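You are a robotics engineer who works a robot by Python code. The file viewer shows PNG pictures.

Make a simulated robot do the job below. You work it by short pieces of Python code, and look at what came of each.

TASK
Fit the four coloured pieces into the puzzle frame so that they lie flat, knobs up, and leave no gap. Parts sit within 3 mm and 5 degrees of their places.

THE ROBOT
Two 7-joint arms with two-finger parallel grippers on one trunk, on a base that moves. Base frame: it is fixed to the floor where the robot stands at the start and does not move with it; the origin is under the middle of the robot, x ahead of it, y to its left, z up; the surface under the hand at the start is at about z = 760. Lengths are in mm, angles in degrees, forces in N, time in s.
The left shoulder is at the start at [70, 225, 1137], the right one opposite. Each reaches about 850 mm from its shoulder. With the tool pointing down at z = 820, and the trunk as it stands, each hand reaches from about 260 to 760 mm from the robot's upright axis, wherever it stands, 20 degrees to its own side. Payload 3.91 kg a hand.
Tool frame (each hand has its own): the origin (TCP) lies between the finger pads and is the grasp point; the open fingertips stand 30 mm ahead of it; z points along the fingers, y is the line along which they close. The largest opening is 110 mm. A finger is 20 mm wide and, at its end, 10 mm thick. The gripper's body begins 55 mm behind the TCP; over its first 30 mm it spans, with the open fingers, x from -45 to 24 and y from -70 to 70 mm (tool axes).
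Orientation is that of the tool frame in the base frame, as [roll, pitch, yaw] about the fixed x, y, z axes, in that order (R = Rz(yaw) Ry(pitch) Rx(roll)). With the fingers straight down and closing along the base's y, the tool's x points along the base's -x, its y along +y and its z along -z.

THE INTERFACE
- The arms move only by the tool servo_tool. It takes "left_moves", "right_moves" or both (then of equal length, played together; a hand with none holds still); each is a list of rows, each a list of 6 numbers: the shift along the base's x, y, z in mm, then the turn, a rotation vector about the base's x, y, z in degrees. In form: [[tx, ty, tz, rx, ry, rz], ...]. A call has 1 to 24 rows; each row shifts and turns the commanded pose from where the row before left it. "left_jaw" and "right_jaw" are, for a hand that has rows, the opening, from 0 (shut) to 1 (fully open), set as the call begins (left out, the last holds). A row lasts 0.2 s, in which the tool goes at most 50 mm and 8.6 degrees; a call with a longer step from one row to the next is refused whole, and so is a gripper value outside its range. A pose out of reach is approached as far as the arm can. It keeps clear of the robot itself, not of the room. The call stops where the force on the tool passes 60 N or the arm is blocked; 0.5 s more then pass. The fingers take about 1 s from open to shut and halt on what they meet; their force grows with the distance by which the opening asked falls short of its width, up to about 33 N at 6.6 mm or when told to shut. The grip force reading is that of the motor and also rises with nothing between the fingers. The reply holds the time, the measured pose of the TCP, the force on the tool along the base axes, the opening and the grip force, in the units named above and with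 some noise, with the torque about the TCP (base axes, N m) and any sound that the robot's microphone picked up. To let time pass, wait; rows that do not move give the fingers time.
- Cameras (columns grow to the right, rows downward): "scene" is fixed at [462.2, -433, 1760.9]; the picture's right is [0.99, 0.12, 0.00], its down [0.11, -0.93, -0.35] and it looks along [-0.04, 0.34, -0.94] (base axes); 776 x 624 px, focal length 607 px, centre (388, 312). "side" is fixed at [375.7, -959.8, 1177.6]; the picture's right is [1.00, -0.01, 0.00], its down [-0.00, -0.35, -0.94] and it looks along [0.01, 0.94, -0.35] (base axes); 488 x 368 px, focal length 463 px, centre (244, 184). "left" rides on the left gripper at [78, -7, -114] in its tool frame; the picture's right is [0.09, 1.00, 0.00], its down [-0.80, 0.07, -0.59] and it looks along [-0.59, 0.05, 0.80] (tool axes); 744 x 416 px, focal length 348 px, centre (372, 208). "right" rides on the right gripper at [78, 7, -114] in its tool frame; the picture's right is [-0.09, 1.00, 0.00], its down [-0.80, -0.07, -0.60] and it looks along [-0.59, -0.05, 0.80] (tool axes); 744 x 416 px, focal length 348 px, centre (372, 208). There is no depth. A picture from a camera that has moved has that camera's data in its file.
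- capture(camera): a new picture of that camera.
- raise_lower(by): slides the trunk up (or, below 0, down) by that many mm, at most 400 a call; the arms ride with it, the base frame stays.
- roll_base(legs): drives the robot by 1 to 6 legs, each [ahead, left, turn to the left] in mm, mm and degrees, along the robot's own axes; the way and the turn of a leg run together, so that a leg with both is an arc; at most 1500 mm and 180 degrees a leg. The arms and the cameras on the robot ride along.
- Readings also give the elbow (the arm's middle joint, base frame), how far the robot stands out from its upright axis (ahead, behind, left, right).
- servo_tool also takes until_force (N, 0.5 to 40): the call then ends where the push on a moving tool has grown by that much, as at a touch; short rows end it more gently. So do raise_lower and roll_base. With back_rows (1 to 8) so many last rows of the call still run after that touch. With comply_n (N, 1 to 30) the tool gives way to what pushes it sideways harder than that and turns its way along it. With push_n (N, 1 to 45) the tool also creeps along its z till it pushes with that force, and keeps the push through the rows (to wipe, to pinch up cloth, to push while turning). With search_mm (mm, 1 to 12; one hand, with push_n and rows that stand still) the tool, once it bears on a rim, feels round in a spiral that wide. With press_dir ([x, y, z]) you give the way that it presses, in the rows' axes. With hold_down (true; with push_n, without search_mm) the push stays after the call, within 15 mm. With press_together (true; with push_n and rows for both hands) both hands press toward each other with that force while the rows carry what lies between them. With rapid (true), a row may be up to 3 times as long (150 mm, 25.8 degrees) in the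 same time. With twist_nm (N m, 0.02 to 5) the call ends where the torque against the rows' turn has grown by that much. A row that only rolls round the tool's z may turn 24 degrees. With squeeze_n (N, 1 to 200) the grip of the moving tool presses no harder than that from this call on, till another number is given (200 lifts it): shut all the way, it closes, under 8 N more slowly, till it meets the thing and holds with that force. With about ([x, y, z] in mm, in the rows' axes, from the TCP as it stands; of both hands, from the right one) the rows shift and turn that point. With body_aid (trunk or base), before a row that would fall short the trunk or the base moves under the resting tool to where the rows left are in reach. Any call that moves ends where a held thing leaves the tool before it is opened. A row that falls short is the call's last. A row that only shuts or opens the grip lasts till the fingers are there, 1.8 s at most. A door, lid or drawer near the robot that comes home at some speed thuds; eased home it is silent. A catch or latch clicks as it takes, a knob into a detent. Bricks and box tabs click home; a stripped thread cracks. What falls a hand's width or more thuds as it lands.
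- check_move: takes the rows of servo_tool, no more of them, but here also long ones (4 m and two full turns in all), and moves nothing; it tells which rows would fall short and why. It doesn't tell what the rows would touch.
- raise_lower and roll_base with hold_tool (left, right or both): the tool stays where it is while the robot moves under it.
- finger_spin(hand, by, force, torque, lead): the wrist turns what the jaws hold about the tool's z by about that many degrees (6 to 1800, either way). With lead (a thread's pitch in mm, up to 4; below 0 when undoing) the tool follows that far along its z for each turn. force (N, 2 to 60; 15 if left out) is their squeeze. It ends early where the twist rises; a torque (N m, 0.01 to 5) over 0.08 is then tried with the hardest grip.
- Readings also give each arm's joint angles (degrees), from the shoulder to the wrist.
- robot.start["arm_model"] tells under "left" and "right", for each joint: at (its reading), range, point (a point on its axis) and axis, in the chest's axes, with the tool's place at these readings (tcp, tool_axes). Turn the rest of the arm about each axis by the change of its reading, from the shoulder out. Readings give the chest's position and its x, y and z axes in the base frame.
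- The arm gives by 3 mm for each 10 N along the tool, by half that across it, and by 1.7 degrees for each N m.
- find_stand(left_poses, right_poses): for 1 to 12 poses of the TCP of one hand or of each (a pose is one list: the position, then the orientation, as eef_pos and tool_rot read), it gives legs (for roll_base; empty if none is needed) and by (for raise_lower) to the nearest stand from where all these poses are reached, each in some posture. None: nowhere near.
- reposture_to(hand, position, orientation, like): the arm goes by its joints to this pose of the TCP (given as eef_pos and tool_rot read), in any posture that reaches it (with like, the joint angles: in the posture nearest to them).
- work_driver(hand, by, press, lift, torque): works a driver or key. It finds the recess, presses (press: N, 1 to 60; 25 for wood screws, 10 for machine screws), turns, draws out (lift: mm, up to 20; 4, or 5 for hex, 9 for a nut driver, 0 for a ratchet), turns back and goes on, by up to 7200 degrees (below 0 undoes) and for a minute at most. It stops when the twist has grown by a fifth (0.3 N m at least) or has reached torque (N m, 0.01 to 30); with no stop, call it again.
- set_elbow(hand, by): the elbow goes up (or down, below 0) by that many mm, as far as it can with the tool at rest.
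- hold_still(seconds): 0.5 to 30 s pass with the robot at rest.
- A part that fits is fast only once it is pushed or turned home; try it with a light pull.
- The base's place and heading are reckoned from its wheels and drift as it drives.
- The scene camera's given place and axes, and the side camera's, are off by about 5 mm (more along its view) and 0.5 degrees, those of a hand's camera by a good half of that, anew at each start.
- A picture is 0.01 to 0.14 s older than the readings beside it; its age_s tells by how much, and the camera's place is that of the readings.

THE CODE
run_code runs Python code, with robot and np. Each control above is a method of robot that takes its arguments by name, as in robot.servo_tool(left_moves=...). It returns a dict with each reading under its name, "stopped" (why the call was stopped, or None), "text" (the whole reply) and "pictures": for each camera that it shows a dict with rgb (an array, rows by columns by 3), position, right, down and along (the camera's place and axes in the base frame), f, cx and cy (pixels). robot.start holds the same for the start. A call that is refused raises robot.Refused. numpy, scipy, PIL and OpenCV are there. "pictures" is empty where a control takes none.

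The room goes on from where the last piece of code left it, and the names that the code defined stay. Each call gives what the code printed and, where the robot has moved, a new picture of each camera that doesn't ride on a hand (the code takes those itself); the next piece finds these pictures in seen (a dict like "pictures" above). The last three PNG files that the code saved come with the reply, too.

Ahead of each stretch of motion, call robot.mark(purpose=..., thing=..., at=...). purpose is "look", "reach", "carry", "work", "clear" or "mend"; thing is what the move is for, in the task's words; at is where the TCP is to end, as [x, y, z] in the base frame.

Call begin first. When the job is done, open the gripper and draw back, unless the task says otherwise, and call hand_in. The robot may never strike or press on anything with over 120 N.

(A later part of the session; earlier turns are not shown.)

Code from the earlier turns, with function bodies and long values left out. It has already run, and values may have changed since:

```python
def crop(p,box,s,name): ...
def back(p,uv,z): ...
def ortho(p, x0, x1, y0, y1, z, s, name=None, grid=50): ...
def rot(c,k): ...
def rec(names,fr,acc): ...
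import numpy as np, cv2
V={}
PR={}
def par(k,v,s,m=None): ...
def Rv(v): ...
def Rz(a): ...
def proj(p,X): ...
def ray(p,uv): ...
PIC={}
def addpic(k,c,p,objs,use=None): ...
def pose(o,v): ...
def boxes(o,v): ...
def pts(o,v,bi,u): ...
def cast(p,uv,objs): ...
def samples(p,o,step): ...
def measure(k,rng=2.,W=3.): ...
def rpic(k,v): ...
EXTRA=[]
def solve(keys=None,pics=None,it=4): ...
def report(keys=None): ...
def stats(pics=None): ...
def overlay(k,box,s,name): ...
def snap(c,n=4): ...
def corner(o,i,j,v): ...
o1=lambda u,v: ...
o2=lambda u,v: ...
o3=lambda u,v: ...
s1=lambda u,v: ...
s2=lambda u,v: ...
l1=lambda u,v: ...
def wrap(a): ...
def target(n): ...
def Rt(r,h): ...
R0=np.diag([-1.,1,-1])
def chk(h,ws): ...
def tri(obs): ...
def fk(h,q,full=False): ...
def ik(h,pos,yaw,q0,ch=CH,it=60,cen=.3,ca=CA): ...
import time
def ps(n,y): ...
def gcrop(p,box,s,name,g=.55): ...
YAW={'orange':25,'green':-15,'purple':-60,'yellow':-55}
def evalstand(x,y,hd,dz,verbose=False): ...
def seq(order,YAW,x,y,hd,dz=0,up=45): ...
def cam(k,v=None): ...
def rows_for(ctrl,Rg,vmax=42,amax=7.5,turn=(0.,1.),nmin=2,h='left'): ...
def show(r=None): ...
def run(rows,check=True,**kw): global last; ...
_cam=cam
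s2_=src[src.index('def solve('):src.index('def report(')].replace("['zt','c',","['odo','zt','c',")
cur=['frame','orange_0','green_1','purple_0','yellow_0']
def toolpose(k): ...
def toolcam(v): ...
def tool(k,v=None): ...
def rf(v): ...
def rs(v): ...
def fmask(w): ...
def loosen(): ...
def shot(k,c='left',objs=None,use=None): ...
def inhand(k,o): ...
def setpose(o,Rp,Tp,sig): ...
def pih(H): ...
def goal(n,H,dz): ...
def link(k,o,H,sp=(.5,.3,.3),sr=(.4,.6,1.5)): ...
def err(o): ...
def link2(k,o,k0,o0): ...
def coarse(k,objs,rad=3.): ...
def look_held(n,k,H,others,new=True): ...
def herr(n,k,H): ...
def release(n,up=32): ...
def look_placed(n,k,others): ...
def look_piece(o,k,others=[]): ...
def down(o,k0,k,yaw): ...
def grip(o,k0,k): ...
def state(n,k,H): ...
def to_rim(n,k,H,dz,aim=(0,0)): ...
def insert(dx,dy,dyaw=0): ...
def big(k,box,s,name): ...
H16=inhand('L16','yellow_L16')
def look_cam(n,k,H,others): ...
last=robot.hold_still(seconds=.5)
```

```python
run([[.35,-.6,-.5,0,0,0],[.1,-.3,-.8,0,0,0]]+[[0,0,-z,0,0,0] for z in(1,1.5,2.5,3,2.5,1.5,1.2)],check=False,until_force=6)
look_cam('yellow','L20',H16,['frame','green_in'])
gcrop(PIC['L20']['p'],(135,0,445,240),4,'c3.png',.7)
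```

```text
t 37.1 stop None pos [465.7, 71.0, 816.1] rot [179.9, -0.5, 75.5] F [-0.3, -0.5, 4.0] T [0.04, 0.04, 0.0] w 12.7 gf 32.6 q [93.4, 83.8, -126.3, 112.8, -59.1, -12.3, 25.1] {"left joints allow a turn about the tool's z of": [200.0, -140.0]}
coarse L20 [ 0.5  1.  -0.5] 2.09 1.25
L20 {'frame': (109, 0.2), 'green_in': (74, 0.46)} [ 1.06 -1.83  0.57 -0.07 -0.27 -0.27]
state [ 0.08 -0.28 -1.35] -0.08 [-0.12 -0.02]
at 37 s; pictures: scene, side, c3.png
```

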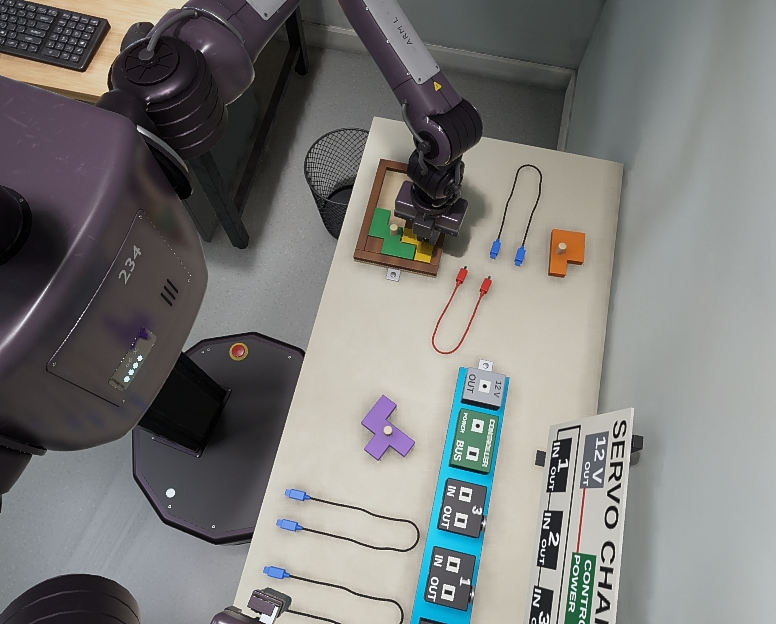

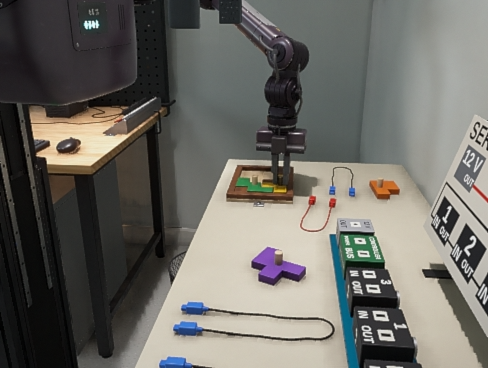

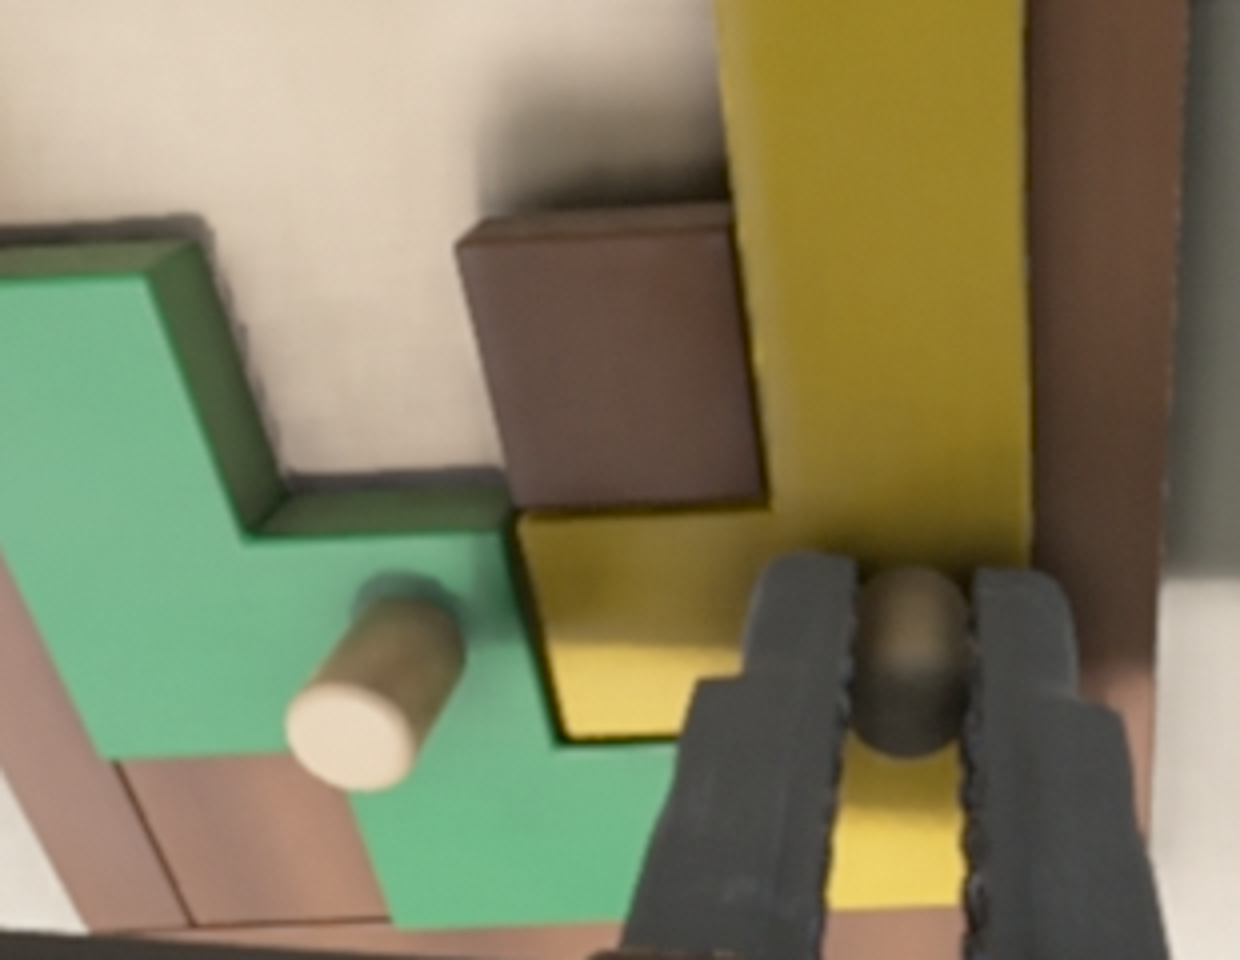

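```python
release('yellow'); look_placed('yellow','L21',['frame','green_in']); overlay('L21',(50,0,644,260),2,'c1.png')
YAW['purple']=-118
g=V['purple_0']; p=np.array(last['left_eef_pos']); Tg=np.array([g[0],g[1],840]); T,a=target('purple'); d=wrap(a-g[3])
print(chk('left',[(g[0],g[1],860,-118),(g[0],g[1],806,-118),(g[0],g[1],880,-118),(T[0],T[1],875,-118+d),(T[0],T[1],812,-118+d)])['text'])
rows,X=rows_for([p+[0,-10,30],Tg+[0,0,45],Tg],Rz(YAW['purple'])@R0,vmax=46); print(X.round())
robot.mark(purpose='reach',thing='purple piece',at=[float(g[0]),float(g[1]),806])
run(rows); look_piece('purple_0','L22'); overlay('L22',(100,0,644,280),2,'c2.png')
```

```text
t 39.6 stop None pos [466.1, 73.1, 845.7] rot [179.9, -0.4, 75.6] F [0.4, -0.3, 0.2] T [0.01, -0.02, 0.01] w 36.6 gf 0.1 q [96.3, 87.2, -122.7, 115.9, -65.9, -11.3, 25.8] {"left joints allow a turn about the tool's z of": [190.0, -140.0]}
coarse L21 [-0.5  0.   0.5] 2.33 1.44
L21 {'yellow_in': (49, 0.22), 'frame': (126, 0.26), 'green_in': (74, 0.48)} [ 0.37 -0.97 -0.54 -0.23 -0.18 -0.28]
yellow_in minus target [ 0.41  0.98 -0.12] yaw 0.14 tilt [0.01 0.17]
every row is in reach
[[ 467.   74.  845.]
 [ 466.   62.  853.]
 [ 464.   34.  860.]
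 [ 460.   -7.  865.]
 [ 456.  -48.  869.]
 [ 453.  -90.  870.]
 [ 449. -132.  870.]
 [ 445. -174.  869.]
 [ 441. -216.  865.]
 [ 438. -251.  858.]
 [ 436. -272.  849.]
 [ 435. -277.  840.]]
t 42.9 stop None pos [433.1, -277.8, 842.5] rot [-179.6, -0.3, 62.2] F [-1.1, 0.2, 1.7] T [0.01, 0.01, 0.0] w 36.6 gf 0.0 q [85.7, 20.7, -110.0, 104.5, -70.3, -9.2, 69.2] {"left joints allow a turn about the tool's z of": [260.0, -110.0]}
coarse L22 [0.5 0.  1.5] 2.01 1.11
L22 {'purple_0': (63, 0.25)} [ 0.7   0.19 -1.06 -0.05 -0.05  0.07]
knob minus tcp [  0.79   0.9  -36.53]
at 43 s; pictures: scene, side, c1.png, c2.png
```

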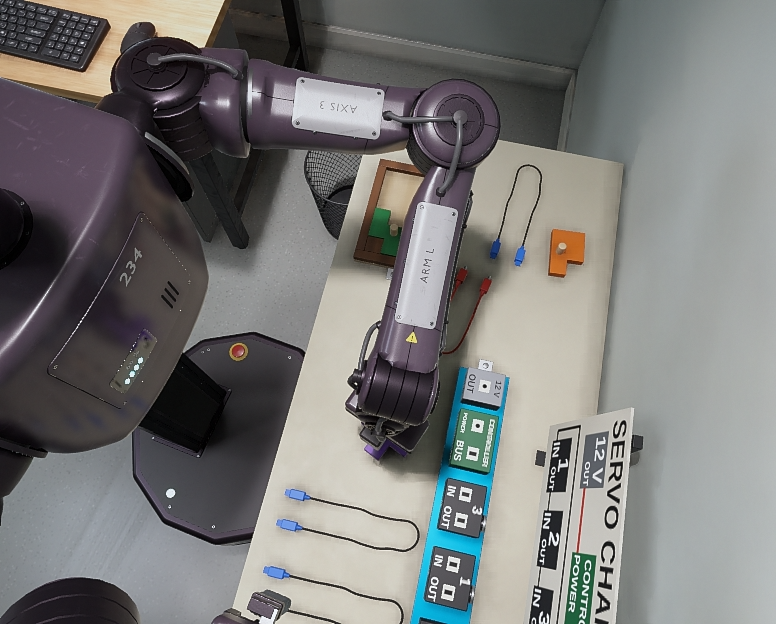

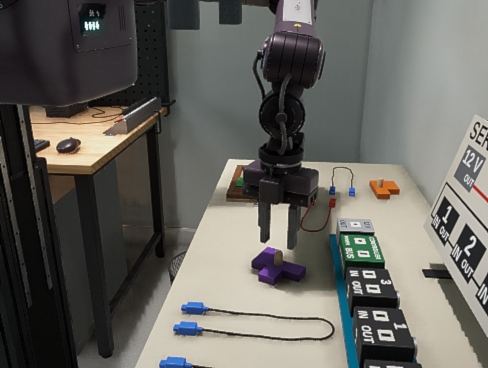

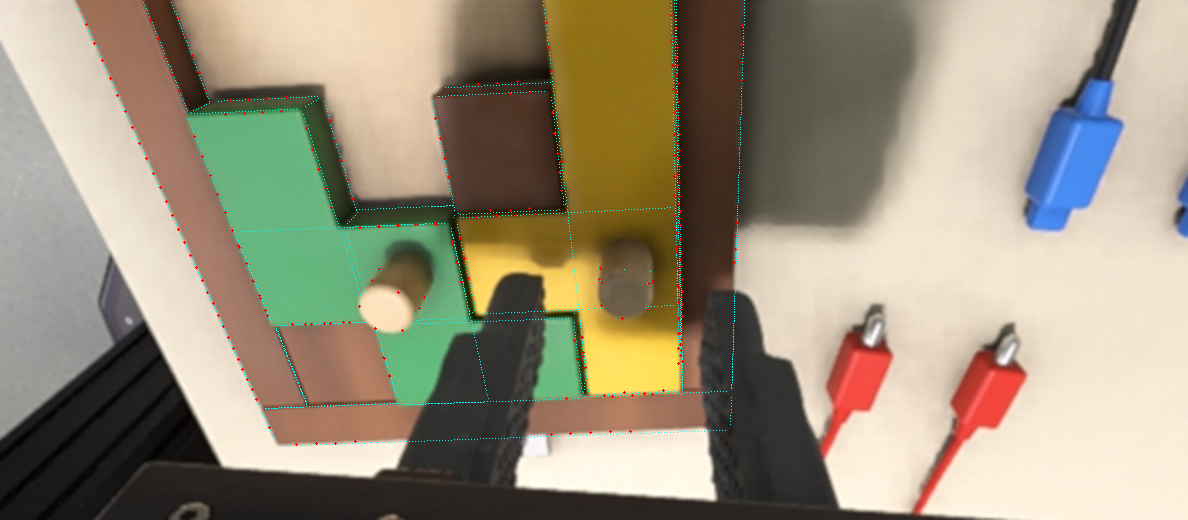

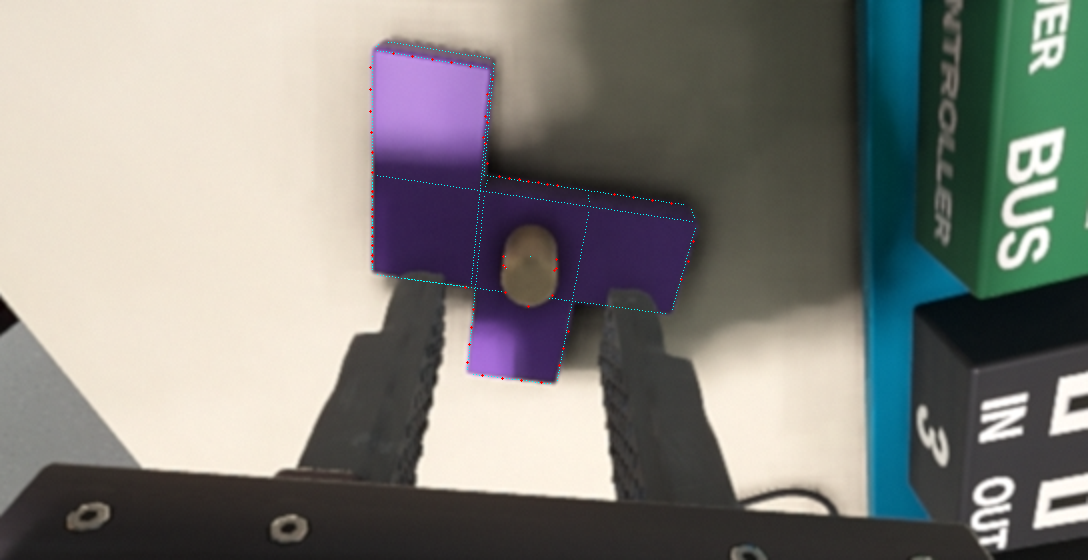

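```python
d=pose('purple_0',V)[1]+[0,0,V['t'][0]+34.5]-tool('L22')[1]
w=-np.degrees(np.cross([0,0,1],-Rt(last,'left')[:,2]))*.7; print(w)
run([[d[0]*a,d[1]*a,d[2]*b,w[0]*a,w[1]*a,0] for a,b in((.6,.3),(.4,.42),(0,.28))]); look_piece('purple_0','L23')
H=grip('purple_0','L23','L24')
```

```text
[-0.32 -0.15  0.  ]
t 43.9 stop None pos [436.5, -277.9, 805.0] rot [-179.8, 0.1, 62.3] F [-0.4, 0.5, -0.6] T [0.01, -0.03, 0.0] w 36.6 gf 0.0 q [81.6, 19.8, -112.4, 100.0, -66.2, -12.1, 65.5] {"left joints allow a turn about the tool's z of": [250.0, -110.0]}
coarse L23 [0.5 0.5 0. ] 2.0 1.03
L23 {'purple_0': (45, 0.26)} [ 0.85 -0.23 -2.08  0.01 -0.05  0.07]
knob minus tcp [-1.86  0.66  0.44]
t 44.8 stop None pos [434.2, -277.3, 806.9] rot [179.7, -0.2, 62.3] F [-0.3, -0.2, -0.2] T [0.0, -0.03, 0.02] w 12.7 gf 32.7 q [81.7, 19.9, -112.5, 100.9, -66.4, -12.9, 66.2] {'left_mean force': [-0.15, 0.29, 0.17], 'right_mean force': [-0.41, -0.16, -0.08], "left joints allow a turn about the tool's z of": [250.0, -110.0]}
coarse L24 [2.  1.5 2. ] 2.07 1.24
L24 {'purple_L24': (46, 0.19)} [ 0.11  0.43 -0.87 -0.06 -0.09 -0.07]
purple_0 [435.49, -276.52, 0.01, -30.86, 0.0, -0.01] +- [0.38, 0.39, 0.05, 0.13, 0.05, 0.05]
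purple_L24 [433.65, -277.82, -0.04, -30.79, -0.0, -0.51] +- [0.91, 0.9, 0.2, 0.15, 0.16, 0.16]
in hand: pos [-0.27 -0.37 46.69] rot [ 0.16 -0.29 87.  ]
at 45 s; pictures: scene, side, c1.png
```

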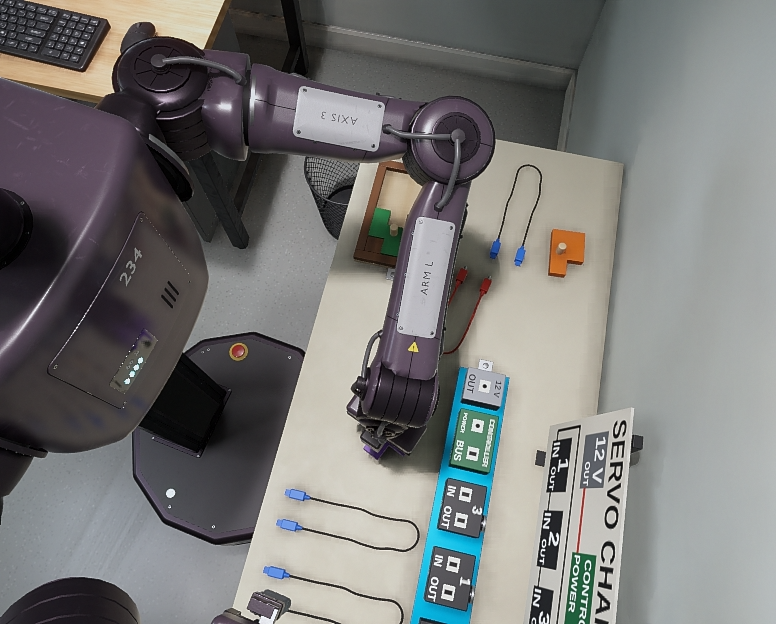

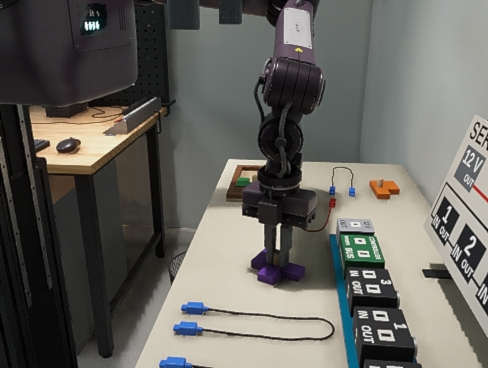

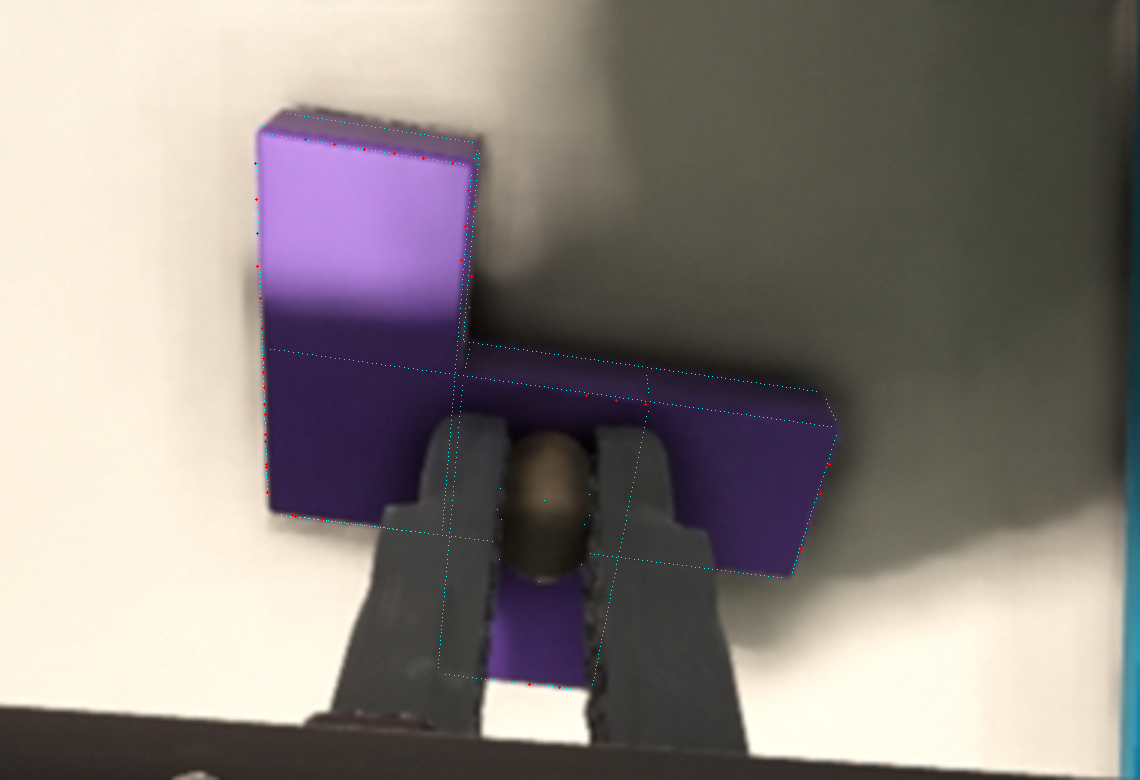

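```python
import copy
Vs=copy.deepcopy(V)
def proj(p,X):
    X=np.asarray(X,float)-p['position']; z=X@p['along']; x=(X@p['right'])/z; y=(X@p['down'])/z
    s=1+p.get('k1',0)*np.minimum(x*x+y*y,2.5)
    return np.stack([p['cx']+p['f']*x*s,p['cy']+p['f']*y*s],-1)
def ray(p,uv):
    uv=np.asarray(uv,float); x0=(uv[...,0:1]-p['cx'])/p['f']; y0=(uv[...,1:2]-p['cy'])/p['f']; x,y=x0,y0
    for _ in range(4):
        s=1+p.get('k1',0)*np.minimum(x*x+y*y,2.5); x,y=x0/s,y0/s
    return p['along']+x*p['right']+y*p['down']
par('lens',[0,0,0,0],[1,2,3,3])
_toolcam=toolcam
def lens(p,v):
    a=v['lens']; p['f']=p['f']*(1+a[0]/100); p['k1']=a[1]/100; p['cx']=p['cx']+a[2]; p['cy']=p['cy']+a[3]; return p
def cam(k,v=None):
    v=v or V; p=_cam(k,v)
    return lens(p,v) if PIC[k]['cam']=='left' else p
def toolcam(v): return lens(_toolcam(v),v)
exec(s2_.replace("['odo',","['lens','odo',"))
EXTRA[:]=[e for e in EXTRA if not any(x in e[1] for x in('n_L6','n_L13','n_L14','n_L15','n_L16'))]
for k in('L6','L13','L14','L15','L16'): PIC[k]['use']=[o for o in PIC[k]['use'] if '_L' not in o]
for k in('S15','D15','S16','D16','L16b','L18'): PIC.pop(k,None)
t0=time.time()
for rng in(2.5,1.5,1.5):
    for k in PIC:
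        if PIC[k]['cam']=='left': measure(k,rng)
    solve(it=3); report(['lens'])
print(time.time()-t0)
stats(); report(['zt','c','g','t','fr','knob','cam_left','frame','fing']); err('green_in'); err('yellow_in')
for k,o in(('L4','green_L4'),('L12','yellow_L12'),('L24','purple_L24')): pih(inhand(k,o))
Hy=inhand('L12','yellow_L12')
for k in('L14','L15','L16','L17','L19','L20'): herr('yellow',k,Hy)
for k in('L6','L7','L8'): herr('green',k,inhand('L4','green_L4'))
```

```text
lens [-0.65, 0.13, 0.85, -1.95] +- [0.13, 0.05, 0.22, 0.39]
lens [-0.88, -0.04, 1.04, -1.54] +- [0.13, 0.05, 0.22, 0.39]
lens [-0.97, -0.04, 1.1, -1.57] +- [0.13, 0.05, 0.22, 0.39]
13.970085620880127
scene0 {'frame': (311, 0.21), 'orange_0': (68, 0.1), 'green_0': (88, 0.13), 'purple_0': (75, 0.12), 'yellow_0': (27, 0.21)} 0
side0 {'frame': (119, 0.22), 'orange_0': (19, 0.16), 'green_0': (51, 0.08), 'purple_0': (45, 0.14), 'yellow_0': (53, 0.08)} 0
left0 {'frame': (8, 0.11), 'orange_0': (80, 0.22), 'green_0': (75, 0.14)} [ 0.19 -1.25  1.84  0.15  0.04  0.01]
right0 {'frame': (283, 0.25), 'orange_0': (1, 0.1), 'green_0': (27, 0.35), 'purple_0': (103, 0.17), 'yellow_0': (97, 0.11)} [-0.12 -0.06  0.36 -0.02  0.02  0.04]
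L1 {'orange_0': (111, 0.15), 'green_0': (135, 0.05)} [ 1.82  0.43  0.79 -0.01  0.02  0.03]
R1 {'green_0': (75, 0.12), 'purple_0': (48, 0.14), 'yellow_0': (72, 0.15)} [ 0.09 -0.12 -0.58  0.02  0.01 -0.02]
L2 {'orange_0': (106, 0.18), 'green_1': (41, 0.14)} [-0.02 -0.44 -0.16  0.01 -0.03  0.18]
S2 {'green_1': (83, 0.12), 'frame': (293, 0.22), 'purple_0': (59, 0.09), 'yellow_0': (24, 0.27)} 0
D2 {'green_1': (38, 0.12)} 0
L3 {'green_1': (63, 0.31), 'orange_0': (59, 0.14)} [-1.74  0.95  0.98 -0.06  0.09 -0.02]
L4 {'green_L4': (64, 0.16)} [-0.01 -0.4   0.49 -0.03 -0.02 -0.01]
L5 {'green_L5': (56, 0.34), 'frame': (157, 0.1)} [-1.11  0.25  0.88  0.01 -0.02 -0.01]
S5 {'green_L5': (44, 0.09)} 0
D5 {'green_L5': (23, 0.25)} 0
L6 {'frame': (234, 0.14)} [-0.16 -0.71 -0.88 -0.11 -0.02  0.13]
L7 {'frame': (264, 0.07)} [ 0.47 -0.24 -2.15  0.06  0.06  0.01]
L8 {'frame': (252, 0.09)} [ 0.82  0.87  0.5   0.1  -0.04  0.11]
L9 {'green_in': (80, 0.73), 'frame': (218, 0.1)} [-0.6   0.44 -0.48  0.08  0.13  0.04]
L10 {'yellow_0': (57, 0.19)} [-1.09 -1.    1.07  0.02 -0.07  0.01]
L11 {'yellow_0': (38, 0.16)} [-0.44 -0.25  1.41 -0.01 -0.02 -0.02]
L12 {'yellow_L12': (37, 0.2)} [-0.04 -0.32  0.42  0.   -0.01 -0.01]
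L13 {'frame': (114, 0.17), 'green_in': (66, 0.16)} [-0.35  1.16  0.21 -0.02  0.01  0.02]
L14 {'frame': (114, 0.19), 'green_in': (71, 0.15)} [-0.63  1.09 -0.13  0.06  0.09 -0.06]
L15 {'frame': (83, 0.14), 'green_in': (69, 0.36)} [-0.89  0.36 -0.11 -0.03  0.12  0.01]
L16 {'frame': (115, 0.18), 'green_in': (70, 0.31)} [-0.52  0.4  -0.94 -0.    0.17  0.1 ]
L17 {'frame': (108, 0.19), 'green_in': (70, 0.15)} [-0.13 -0.43 -1.65  0.08  0.1   0.15]
L19 {'frame': (115, 0.16), 'green_in': (69, 0.26)} [ 0.85 -0.61 -0.24  0.04 -0.07 -0.18]
L20 {'frame': (120, 0.15), 'green_in': (77, 0.22)} [ 1.07 -1.06  1.05  0.08 -0.35 -0.24]
L21 {'yellow_in': (51, 0.23), 'frame': (149, 0.21), 'green_in': (74, 0.32)} [ 0.05 -0.49 -0.32 -0.2  -0.11 -0.22]
L22 {'purple_0': (65, 0.31)} [ 0.39  0.55 -0.29 -0.08 -0.04  0.02]
L23 {'purple_0': (47, 0.25)} [ 0.38  0.15 -1.74 -0.01 -0.03 -0.02]
L24 {'purple_L24': (49, 0.16)} [ 0.1   0.38 -0.83 -0.07 -0.08 -0.06]
zt [759.13] +- [0.74]
c [29.97] +- [0.03]
g [0.71] +- [0.01]
t [13.43] +- [0.05]
fr [0.84, 15.58, 7.58, 10.78, 0.3, -0.48] +- [0.03, 0.02, 0.16, 0.03, 0.02, 0.03]
knob [6.84, 21.25] +- [0.03, 0.11]
cam_left [4.84, 0.68, -0.78, 0.41, 0.18, -0.16] +- [0.21, 0.38, 0.68, 0.07, 0.05, 0.06]
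frame [425.67, 122.41, -0.02, -6.42, -0.09, -0.01] +- [0.3, 0.33, 0.05, 0.06, 0.03, 0.04]
fing [0.9, 9.61, 29.99] +- [0.21, 0.18, 0.49]
green_in minus target [-0.15 -0.38  0.84] yaw -0.19 tilt [ 0.32 -0.27]
yellow_in minus target [0.57 0.7  0.04] yaw 0.21 tilt [0.19 0.18]
in hand: pos [ 0.22 -0.08 46.63] rot [ 0.14  0.04 39.38]
in hand: pos [ 1.2   0.07 46.94] rot [-0.01 -0.18  8.04]
in hand: pos [-0.35 -0.28 46.43] rot [ 0.23 -0.23 86.83]
by in-hand: minus target [ 0.06 -1.68 15.73] -0.01
by in-hand: minus target [ 1.15 -0.18 12.9 ] 0.1
by in-hand: minus target [-0.04 -0.24 13.31] 0.02
by in-hand: minus target [ 0.02 -0.1  13.72] -0.11
by in-hand: minus target [ 0.38  1.93 13.17] 0.0
by in-hand: minus target [0.86 0.67 0.08] -0.03
by in-hand: minus target [-1.63  1.06 12.6 ] 0.03
by in-hand: minus target [0.01 1.53 2.21] 0.14
by in-hand: minus target [-0.1   0.25  1.  ] 0.14
at 45 s; pictures: none, as the robot has not moved
```

```python
par('lens',[0,0,0,0],[.01,.01,.01,.01])
for o in('green_in','yellow_in'):
    m,s=PR[o]; m[2]=8; s[2]=.05; s[4:]=.03
PR['fr'][0][2]=8; PR['fr'][1][2]=.05; PR['fr'][1][5]=.01; par('c',30,.01)
solve(it=4)
for rng in(2,1.5):
    for k in PIC:
        if PIC[k]['cam']=='left': measure(k,rng)
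    solve(it=3)
report(['zt','c','g','t','fr','knob','cam_left','frame']); err('green_in'); err('yellow_in')
Hy=inhand('L12','yellow_L12')
for k in('L14','L15','L16','L17','L19','L20'): herr('yellow',k,Hy)
H=inhand('L24','purple_L24'); pih(H)
Tg,Rg=goal('purple',H,23); Tg=Tg+Rz(V['frame'][3])@[0,2.5,0]; p=tool('L24')[1]; last['left_eef_pos']=list(p)
rows,X=rows_for([p+[0,0,85],Tg+[0,-60,50],Tg+[0,6,60],Tg],Rg,vmax=42,turn=(.05,.7)); print(X.round())
def clearance(n,H,rows,objs):
    R=Rt(last,'left'); T=np.array(last['left_eef_pos'],float); B=boxes(n,V); a=np.linspace(0,1,12)
    Q=np.array([[b[0]+u*(b[3]-b[0]),b[1]+v*(b[4]-b[1]),0] for b in B for u in a for v in a]); best=1e9
    for r in rows:
        for _ in range(6):
            R=Rv(r[3:]/6)@R; T=T+r[:3]/6; W=(Q@H[0].T+H[1])@R.T+T
            for o in objs:
                K=pose(o,V)[1]+[0,0,36]; best=min(best,np.hypot(np.maximum(np.linalg.norm(W[:,:2]-K[:2],axis=1)-7,0),np.maximum(W[:,2]-K[2],0)).min())
    return best
cl=clearance('purple',H,rows,['green_in','yellow_in']); print('clear',cl); assert cl>8
robot.mark(purpose='carry',thing='purple piece',at=[float(x) for x in goal('purple',H,0)[0]])
run(rows)
o=look_held('purple','L25',H,['frame','green_in','yellow_in']); state('purple','L25',H)
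overlay('L25',(150,0,644,260),3,'c1.png')
```

```text
zt [758.97] +- [0.7]
c [30.0] +- [0.01]
g [0.75] +- [0.01]
t [13.6] +- [0.05]
fr [0.82, 15.55, 7.89, 10.71, 0.31, -0.01] +- [0.03, 0.02, 0.04, 0.03, 0.02, 0.01]
knob [6.85, 21.43] +- [0.03, 0.11]
cam_left [4.36, 0.85, -2.84, 0.18, 0.18, -0.13] +- [0.2, 0.36, 0.64, 0.04, 0.05, 0.06]
frame [425.69, 122.56, -0.11, -6.36, -0.06, -0.04] +- [0.29, 0.31, 0.05, 0.06, 0.03, 0.03]
green_in minus target [-0.36 -0.54  0.28] yaw -0.17 tilt [ 0.05 -0.01]
yellow_in minus target [0.56 0.53 0.15] yaw 0.31 tilt [-0.  0.]
by in-hand: minus target [ 0.1  -1.52 16.  ] 0.1
by in-hand: minus target [ 1.03 -0.16 12.94] 0.13
by in-hand: minus target [-0.15 -0.23 13.37] 0.04
by in-hand: minus target [-0.04 -0.14 13.63] -0.1
by in-hand: minus target [ 0.36  1.99 13.19] 0.04
by in-hand: minus target [0.9  0.74 0.16] 0.1
in hand: pos [-0.07 -0.24 46.21] rot [ 0.23 -0.23 86.91]
[[ 434. -278.  805.]
 [ 434. -275.  816.]
 [ 433. -261.  833.]
 [ 431. -232.  848.]
 [ 429. -195.  859.]
 [ 427. -156.  867.]
 [ 425. -117.  873.]
 [ 423.  -77.  877.]
 [ 421.  -38.  880.]
 [ 419.    2.  882.]
 [ 417.   41.  882.]
 [ 415.   81.  879.]
 [ 414.  115.  873.]
 [ 413.  136.  860.]
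 [ 413.  142.  844.]
 [ 413.  142.  836.]]
clear 9.726087033027904
t 48.8 stop None pos [414.9, 142.5, 836.3] rot [-179.8, 0.4, 86.5] F [-0.2, 0.2, -1.1] T [-0.01, -0.01, 0.01] w 12.6 gf 33.0 q [91.4, 104.3, -119.7, 116.9, -64.3, -12.3, 20.3] {"left joints allow a turn about the tool's z of": [190.0, -150.0]}
coarse L25 [0.  1.5 0. ] 2.28 1.25
L25 {'purple_L25': (47, 0.13), 'frame': (69, 0.1), 'green_in': (6, 0.75), 'yellow_in': (18, 0.47)} [-0.03 -0.69 -0.91 -0.02  0.05 -0.  ]
in hand: pos [ 0.57 -0.26 45.99] rot [ 0.08 -0.45 86.74]
purple_L25 minus target [ 2.96  5.29 23.21] yaw -0.43 tilt [-0.43 -0.32]
state [ 2.95  4.97 23.11] -0.35 [-0.26 -0.12]
at 49 s; pictures: scene, side, c1.png
```

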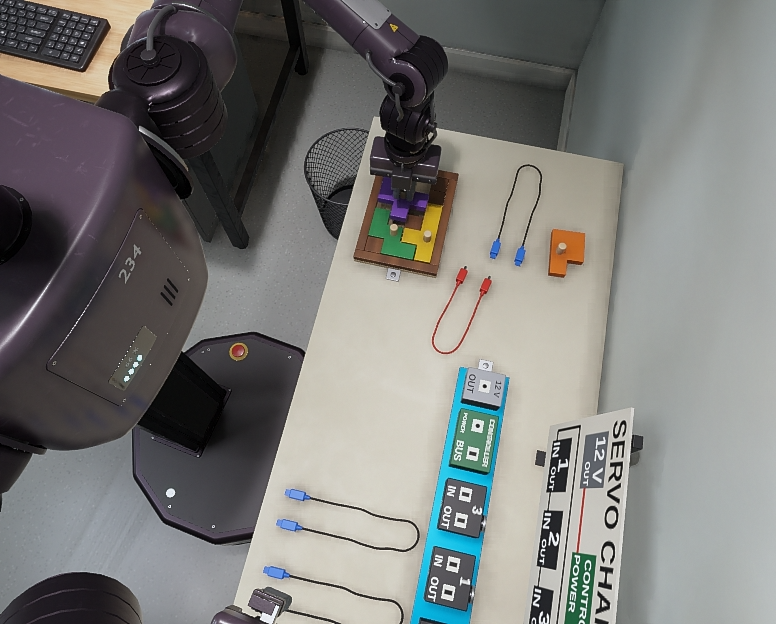

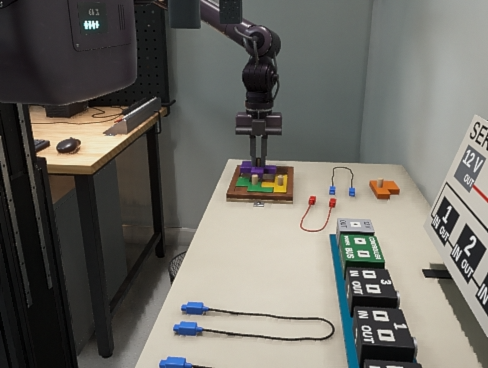

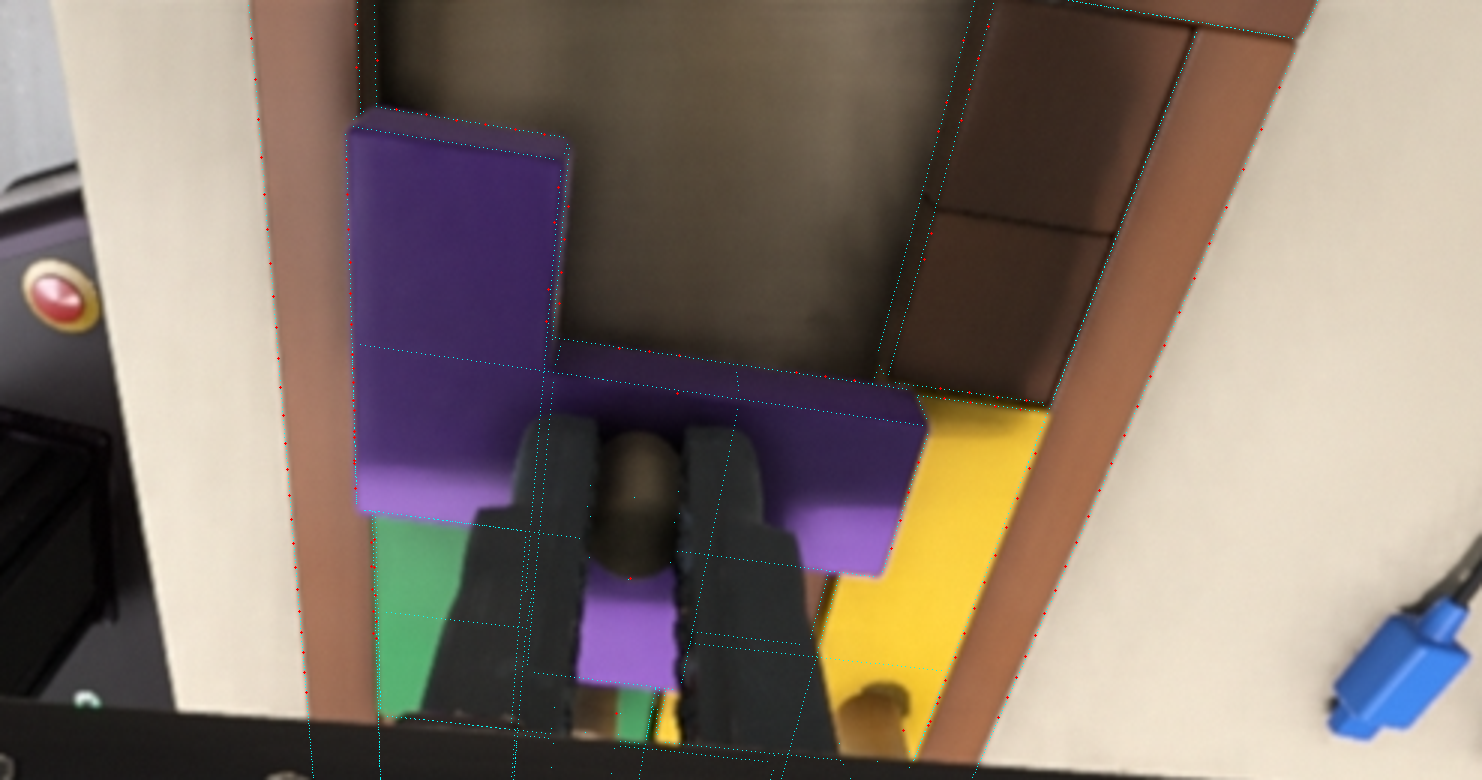

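```python
RF=Rz(V['frame'][3])
to_rim('purple','L25',H,15.3,(RF@[-.1,2.2,0])[:2])
o=look_held('purple','L26',H,['frame','green_in','yellow_in']); e,ya,tl=state('purple','L26',H); print('frame axes',RF.T@e)
overlay('L26',(150,0,644,260),3,'c1.png')
```

```text
state [ 2.95  4.97 23.11] -0.35 [-0.26 -0.12]
t 49.7 stop None pos [411.5, 138.2, 828.2] rot [-179.7, 0.1, 86.8] F [0.0, -0.3, -1.0] T [0.0, -0.02, -0.02] w 12.6 gf 32.8 q [90.5, 103.2, -121.0, 117.1, -62.5, -13.5, 21.6] {"left joints allow a turn about the tool's z of": [190.0, -150.0]}
cmd [-2.71 -2.98 -7.81] [0.26 0.12 0.35]
coarse L26 [-0.5  0.  -0.5] 2.14 1.17
L26 {'purple_L26': (51, 0.11), 'frame': (73, 0.12), 'green_in': (5, 0.73), 'yellow_in': (15, 0.64)} [-0.29 -1.24 -0.57  0.02  0.03  0.03]
in hand: pos [ 0.57 -0.27 45.88] rot [-0.18 -0.33 86.91]
purple_L26 minus target [-0.79  1.19 15.32] yaw 0.24 tilt [-0.22 -0.05]
state [-0.8   0.87 15.16] 0.24 [0.19 0.01]
frame axes [-0.89  0.78 15.16]
at 50 s; pictures: scene, side, c1.png
```

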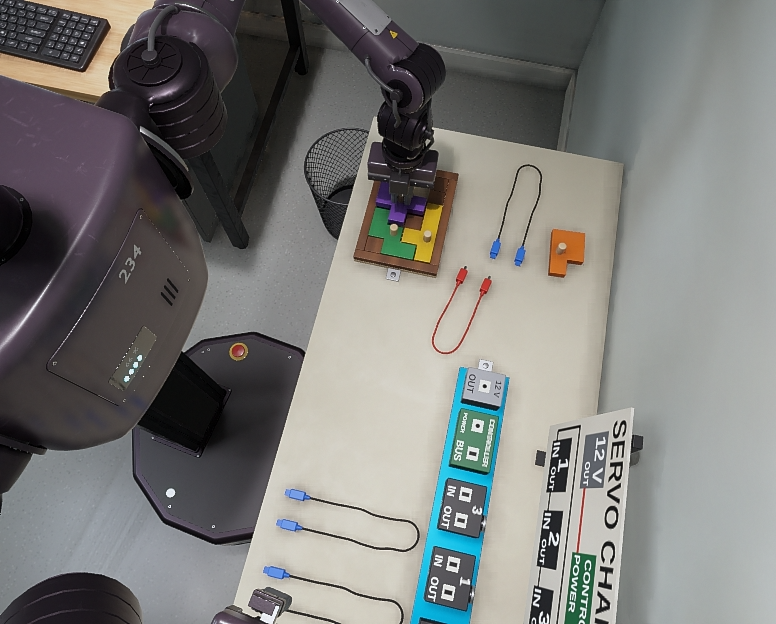

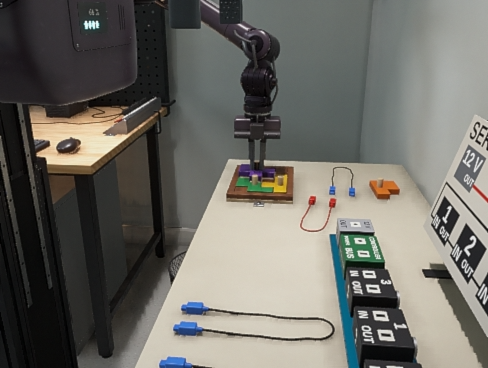

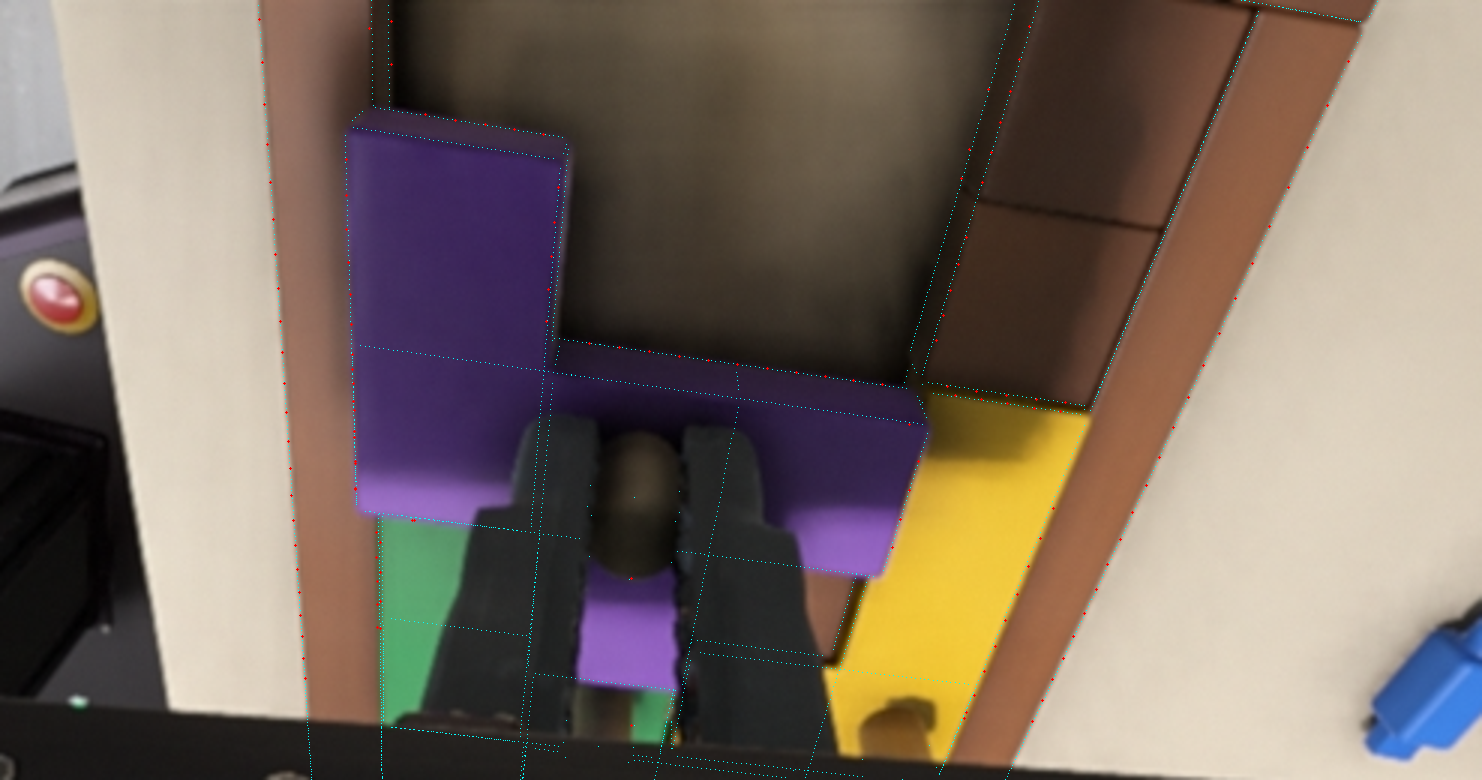

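```python
run([[.75,1.0,-.5,0,0,-.15]]+[[0,0,-z,0,0,0] for z in(1,1.5,2,2.5,3,2)],check=False,until_force=5)
e,ya,tl=look_cam('purple','L27',H,['frame','green_in','yellow_in']); print('frame axes',RF.T@e)
overlay('L27',(150,0,644,260),3,'c1.png')
```

```text
t 51.5 stop None pos [412.5, 140.0, 816.3] rot [-179.8, 0.0, 86.9] F [2.5, -0.2, 0.2] T [0.0, -0.09, -0.01] w 12.6 gf 32.4 q [89.2, 102.0, -122.8, 115.7, -59.1, -13.8, 20.8] {"left joints allow a turn about the tool's z of": [190.0, -150.0]}
coarse L27 [ 1.   0.  -1.5] 2.37 1.37
L27 {'frame': (74, 0.12), 'green_in': (9, 0.71), 'yellow_in': (15, 0.6)} [ 1.28 -1.12  0.28 -0.04 -0.03 -0.03]
state [-0.63  1.75  1.81] 0.22 [ 0.18 -0.11]
frame axes [-0.82  1.67  1.81]
at 52 s; pictures: scene, side, c1.png
```

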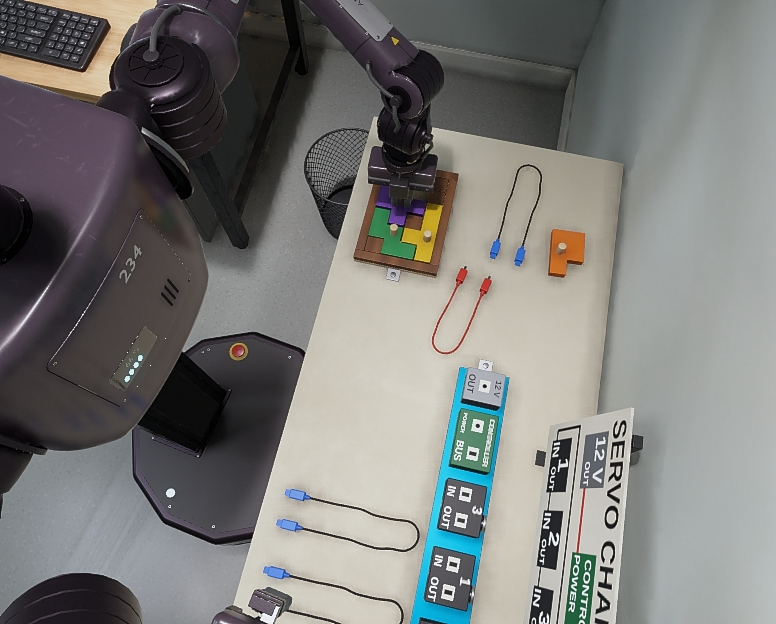

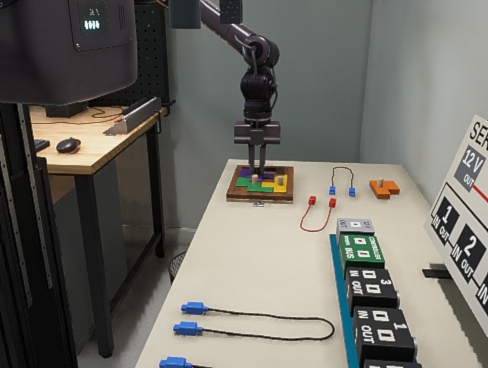

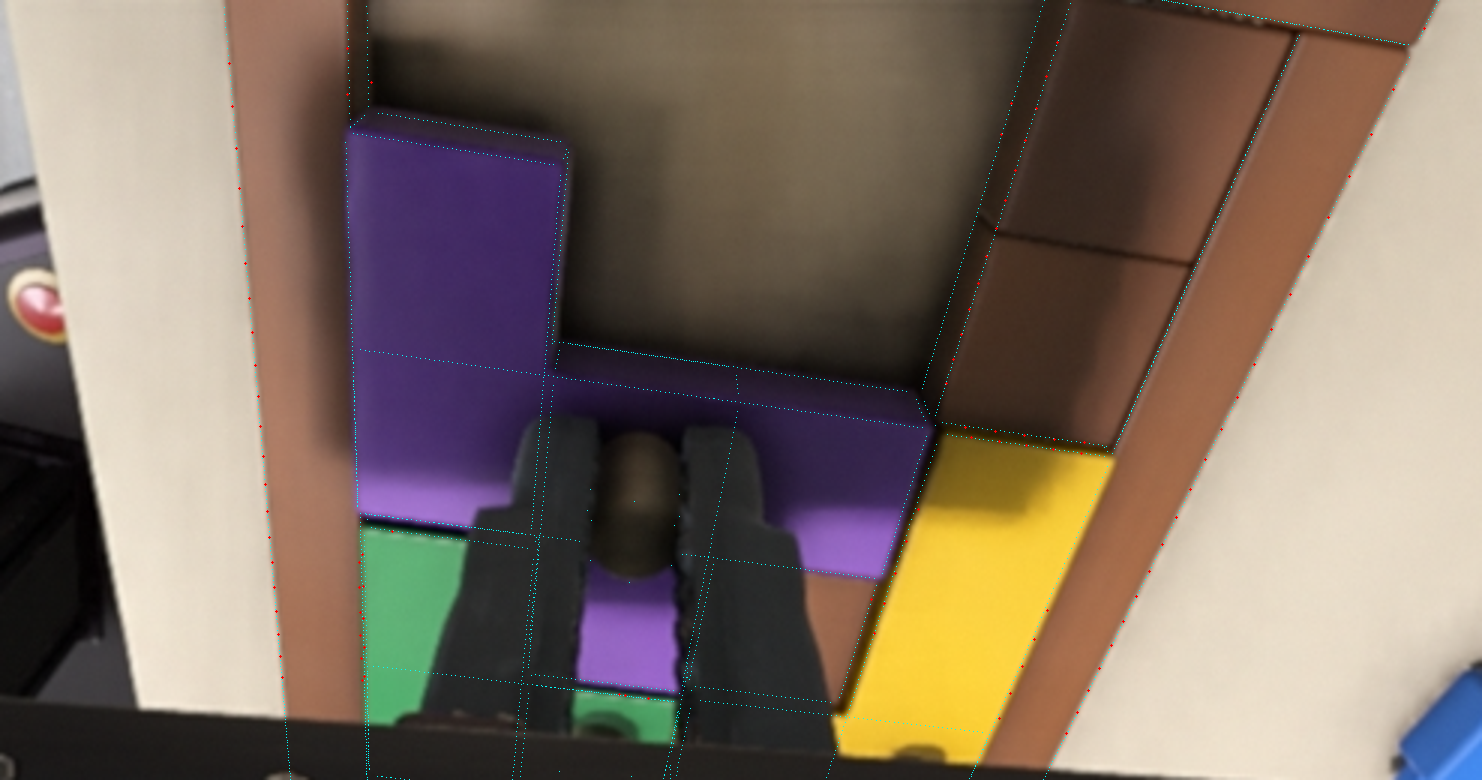

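```python
run([[.2,-1.4,-.4,0,0,-.1],[0,-1.0,-.6,0,0,0],[0,0,-1,0,0,0],[0,0,-1,0,0,0],[0,0,-.8,0,0,0]],check=False,until_force=5)
e,ya,tl=look_cam('purple','L28',H,['frame','green_in','yellow_in']); print('frame axes',RF.T@e)
overlay('L28',(150,0,644,260),3,'c1.png')
```

```text
t 52.8 stop None pos [410.9, 137.8, 813.7] rot [179.9, -0.2, 87.0] F [1.9, 2.5, 3.1] T [0.09, -0.12, 0.02] w 12.6 gf 33.0 q [89.0, 101.4, -123.0, 116.0, -58.7, -14.3, 21.5] {"left joints allow a turn about the tool's z of": [190.0, -150.0]}
coarse L28 [ 0.   0.  -0.5] 2.36 1.32
L28 {'frame': (75, 0.11), 'green_in': (8, 0.85), 'yellow_in': (15, 0.55)} [ 0.34 -0.17  0.   -0.02 -0.05 -0.08]
state [-0.93 -0.58  0.16] 0.23 [ 0.36 -0.25]
frame axes [-0.86 -0.68  0.16]
at 53 s; pictures: scene, side, c1.png
```

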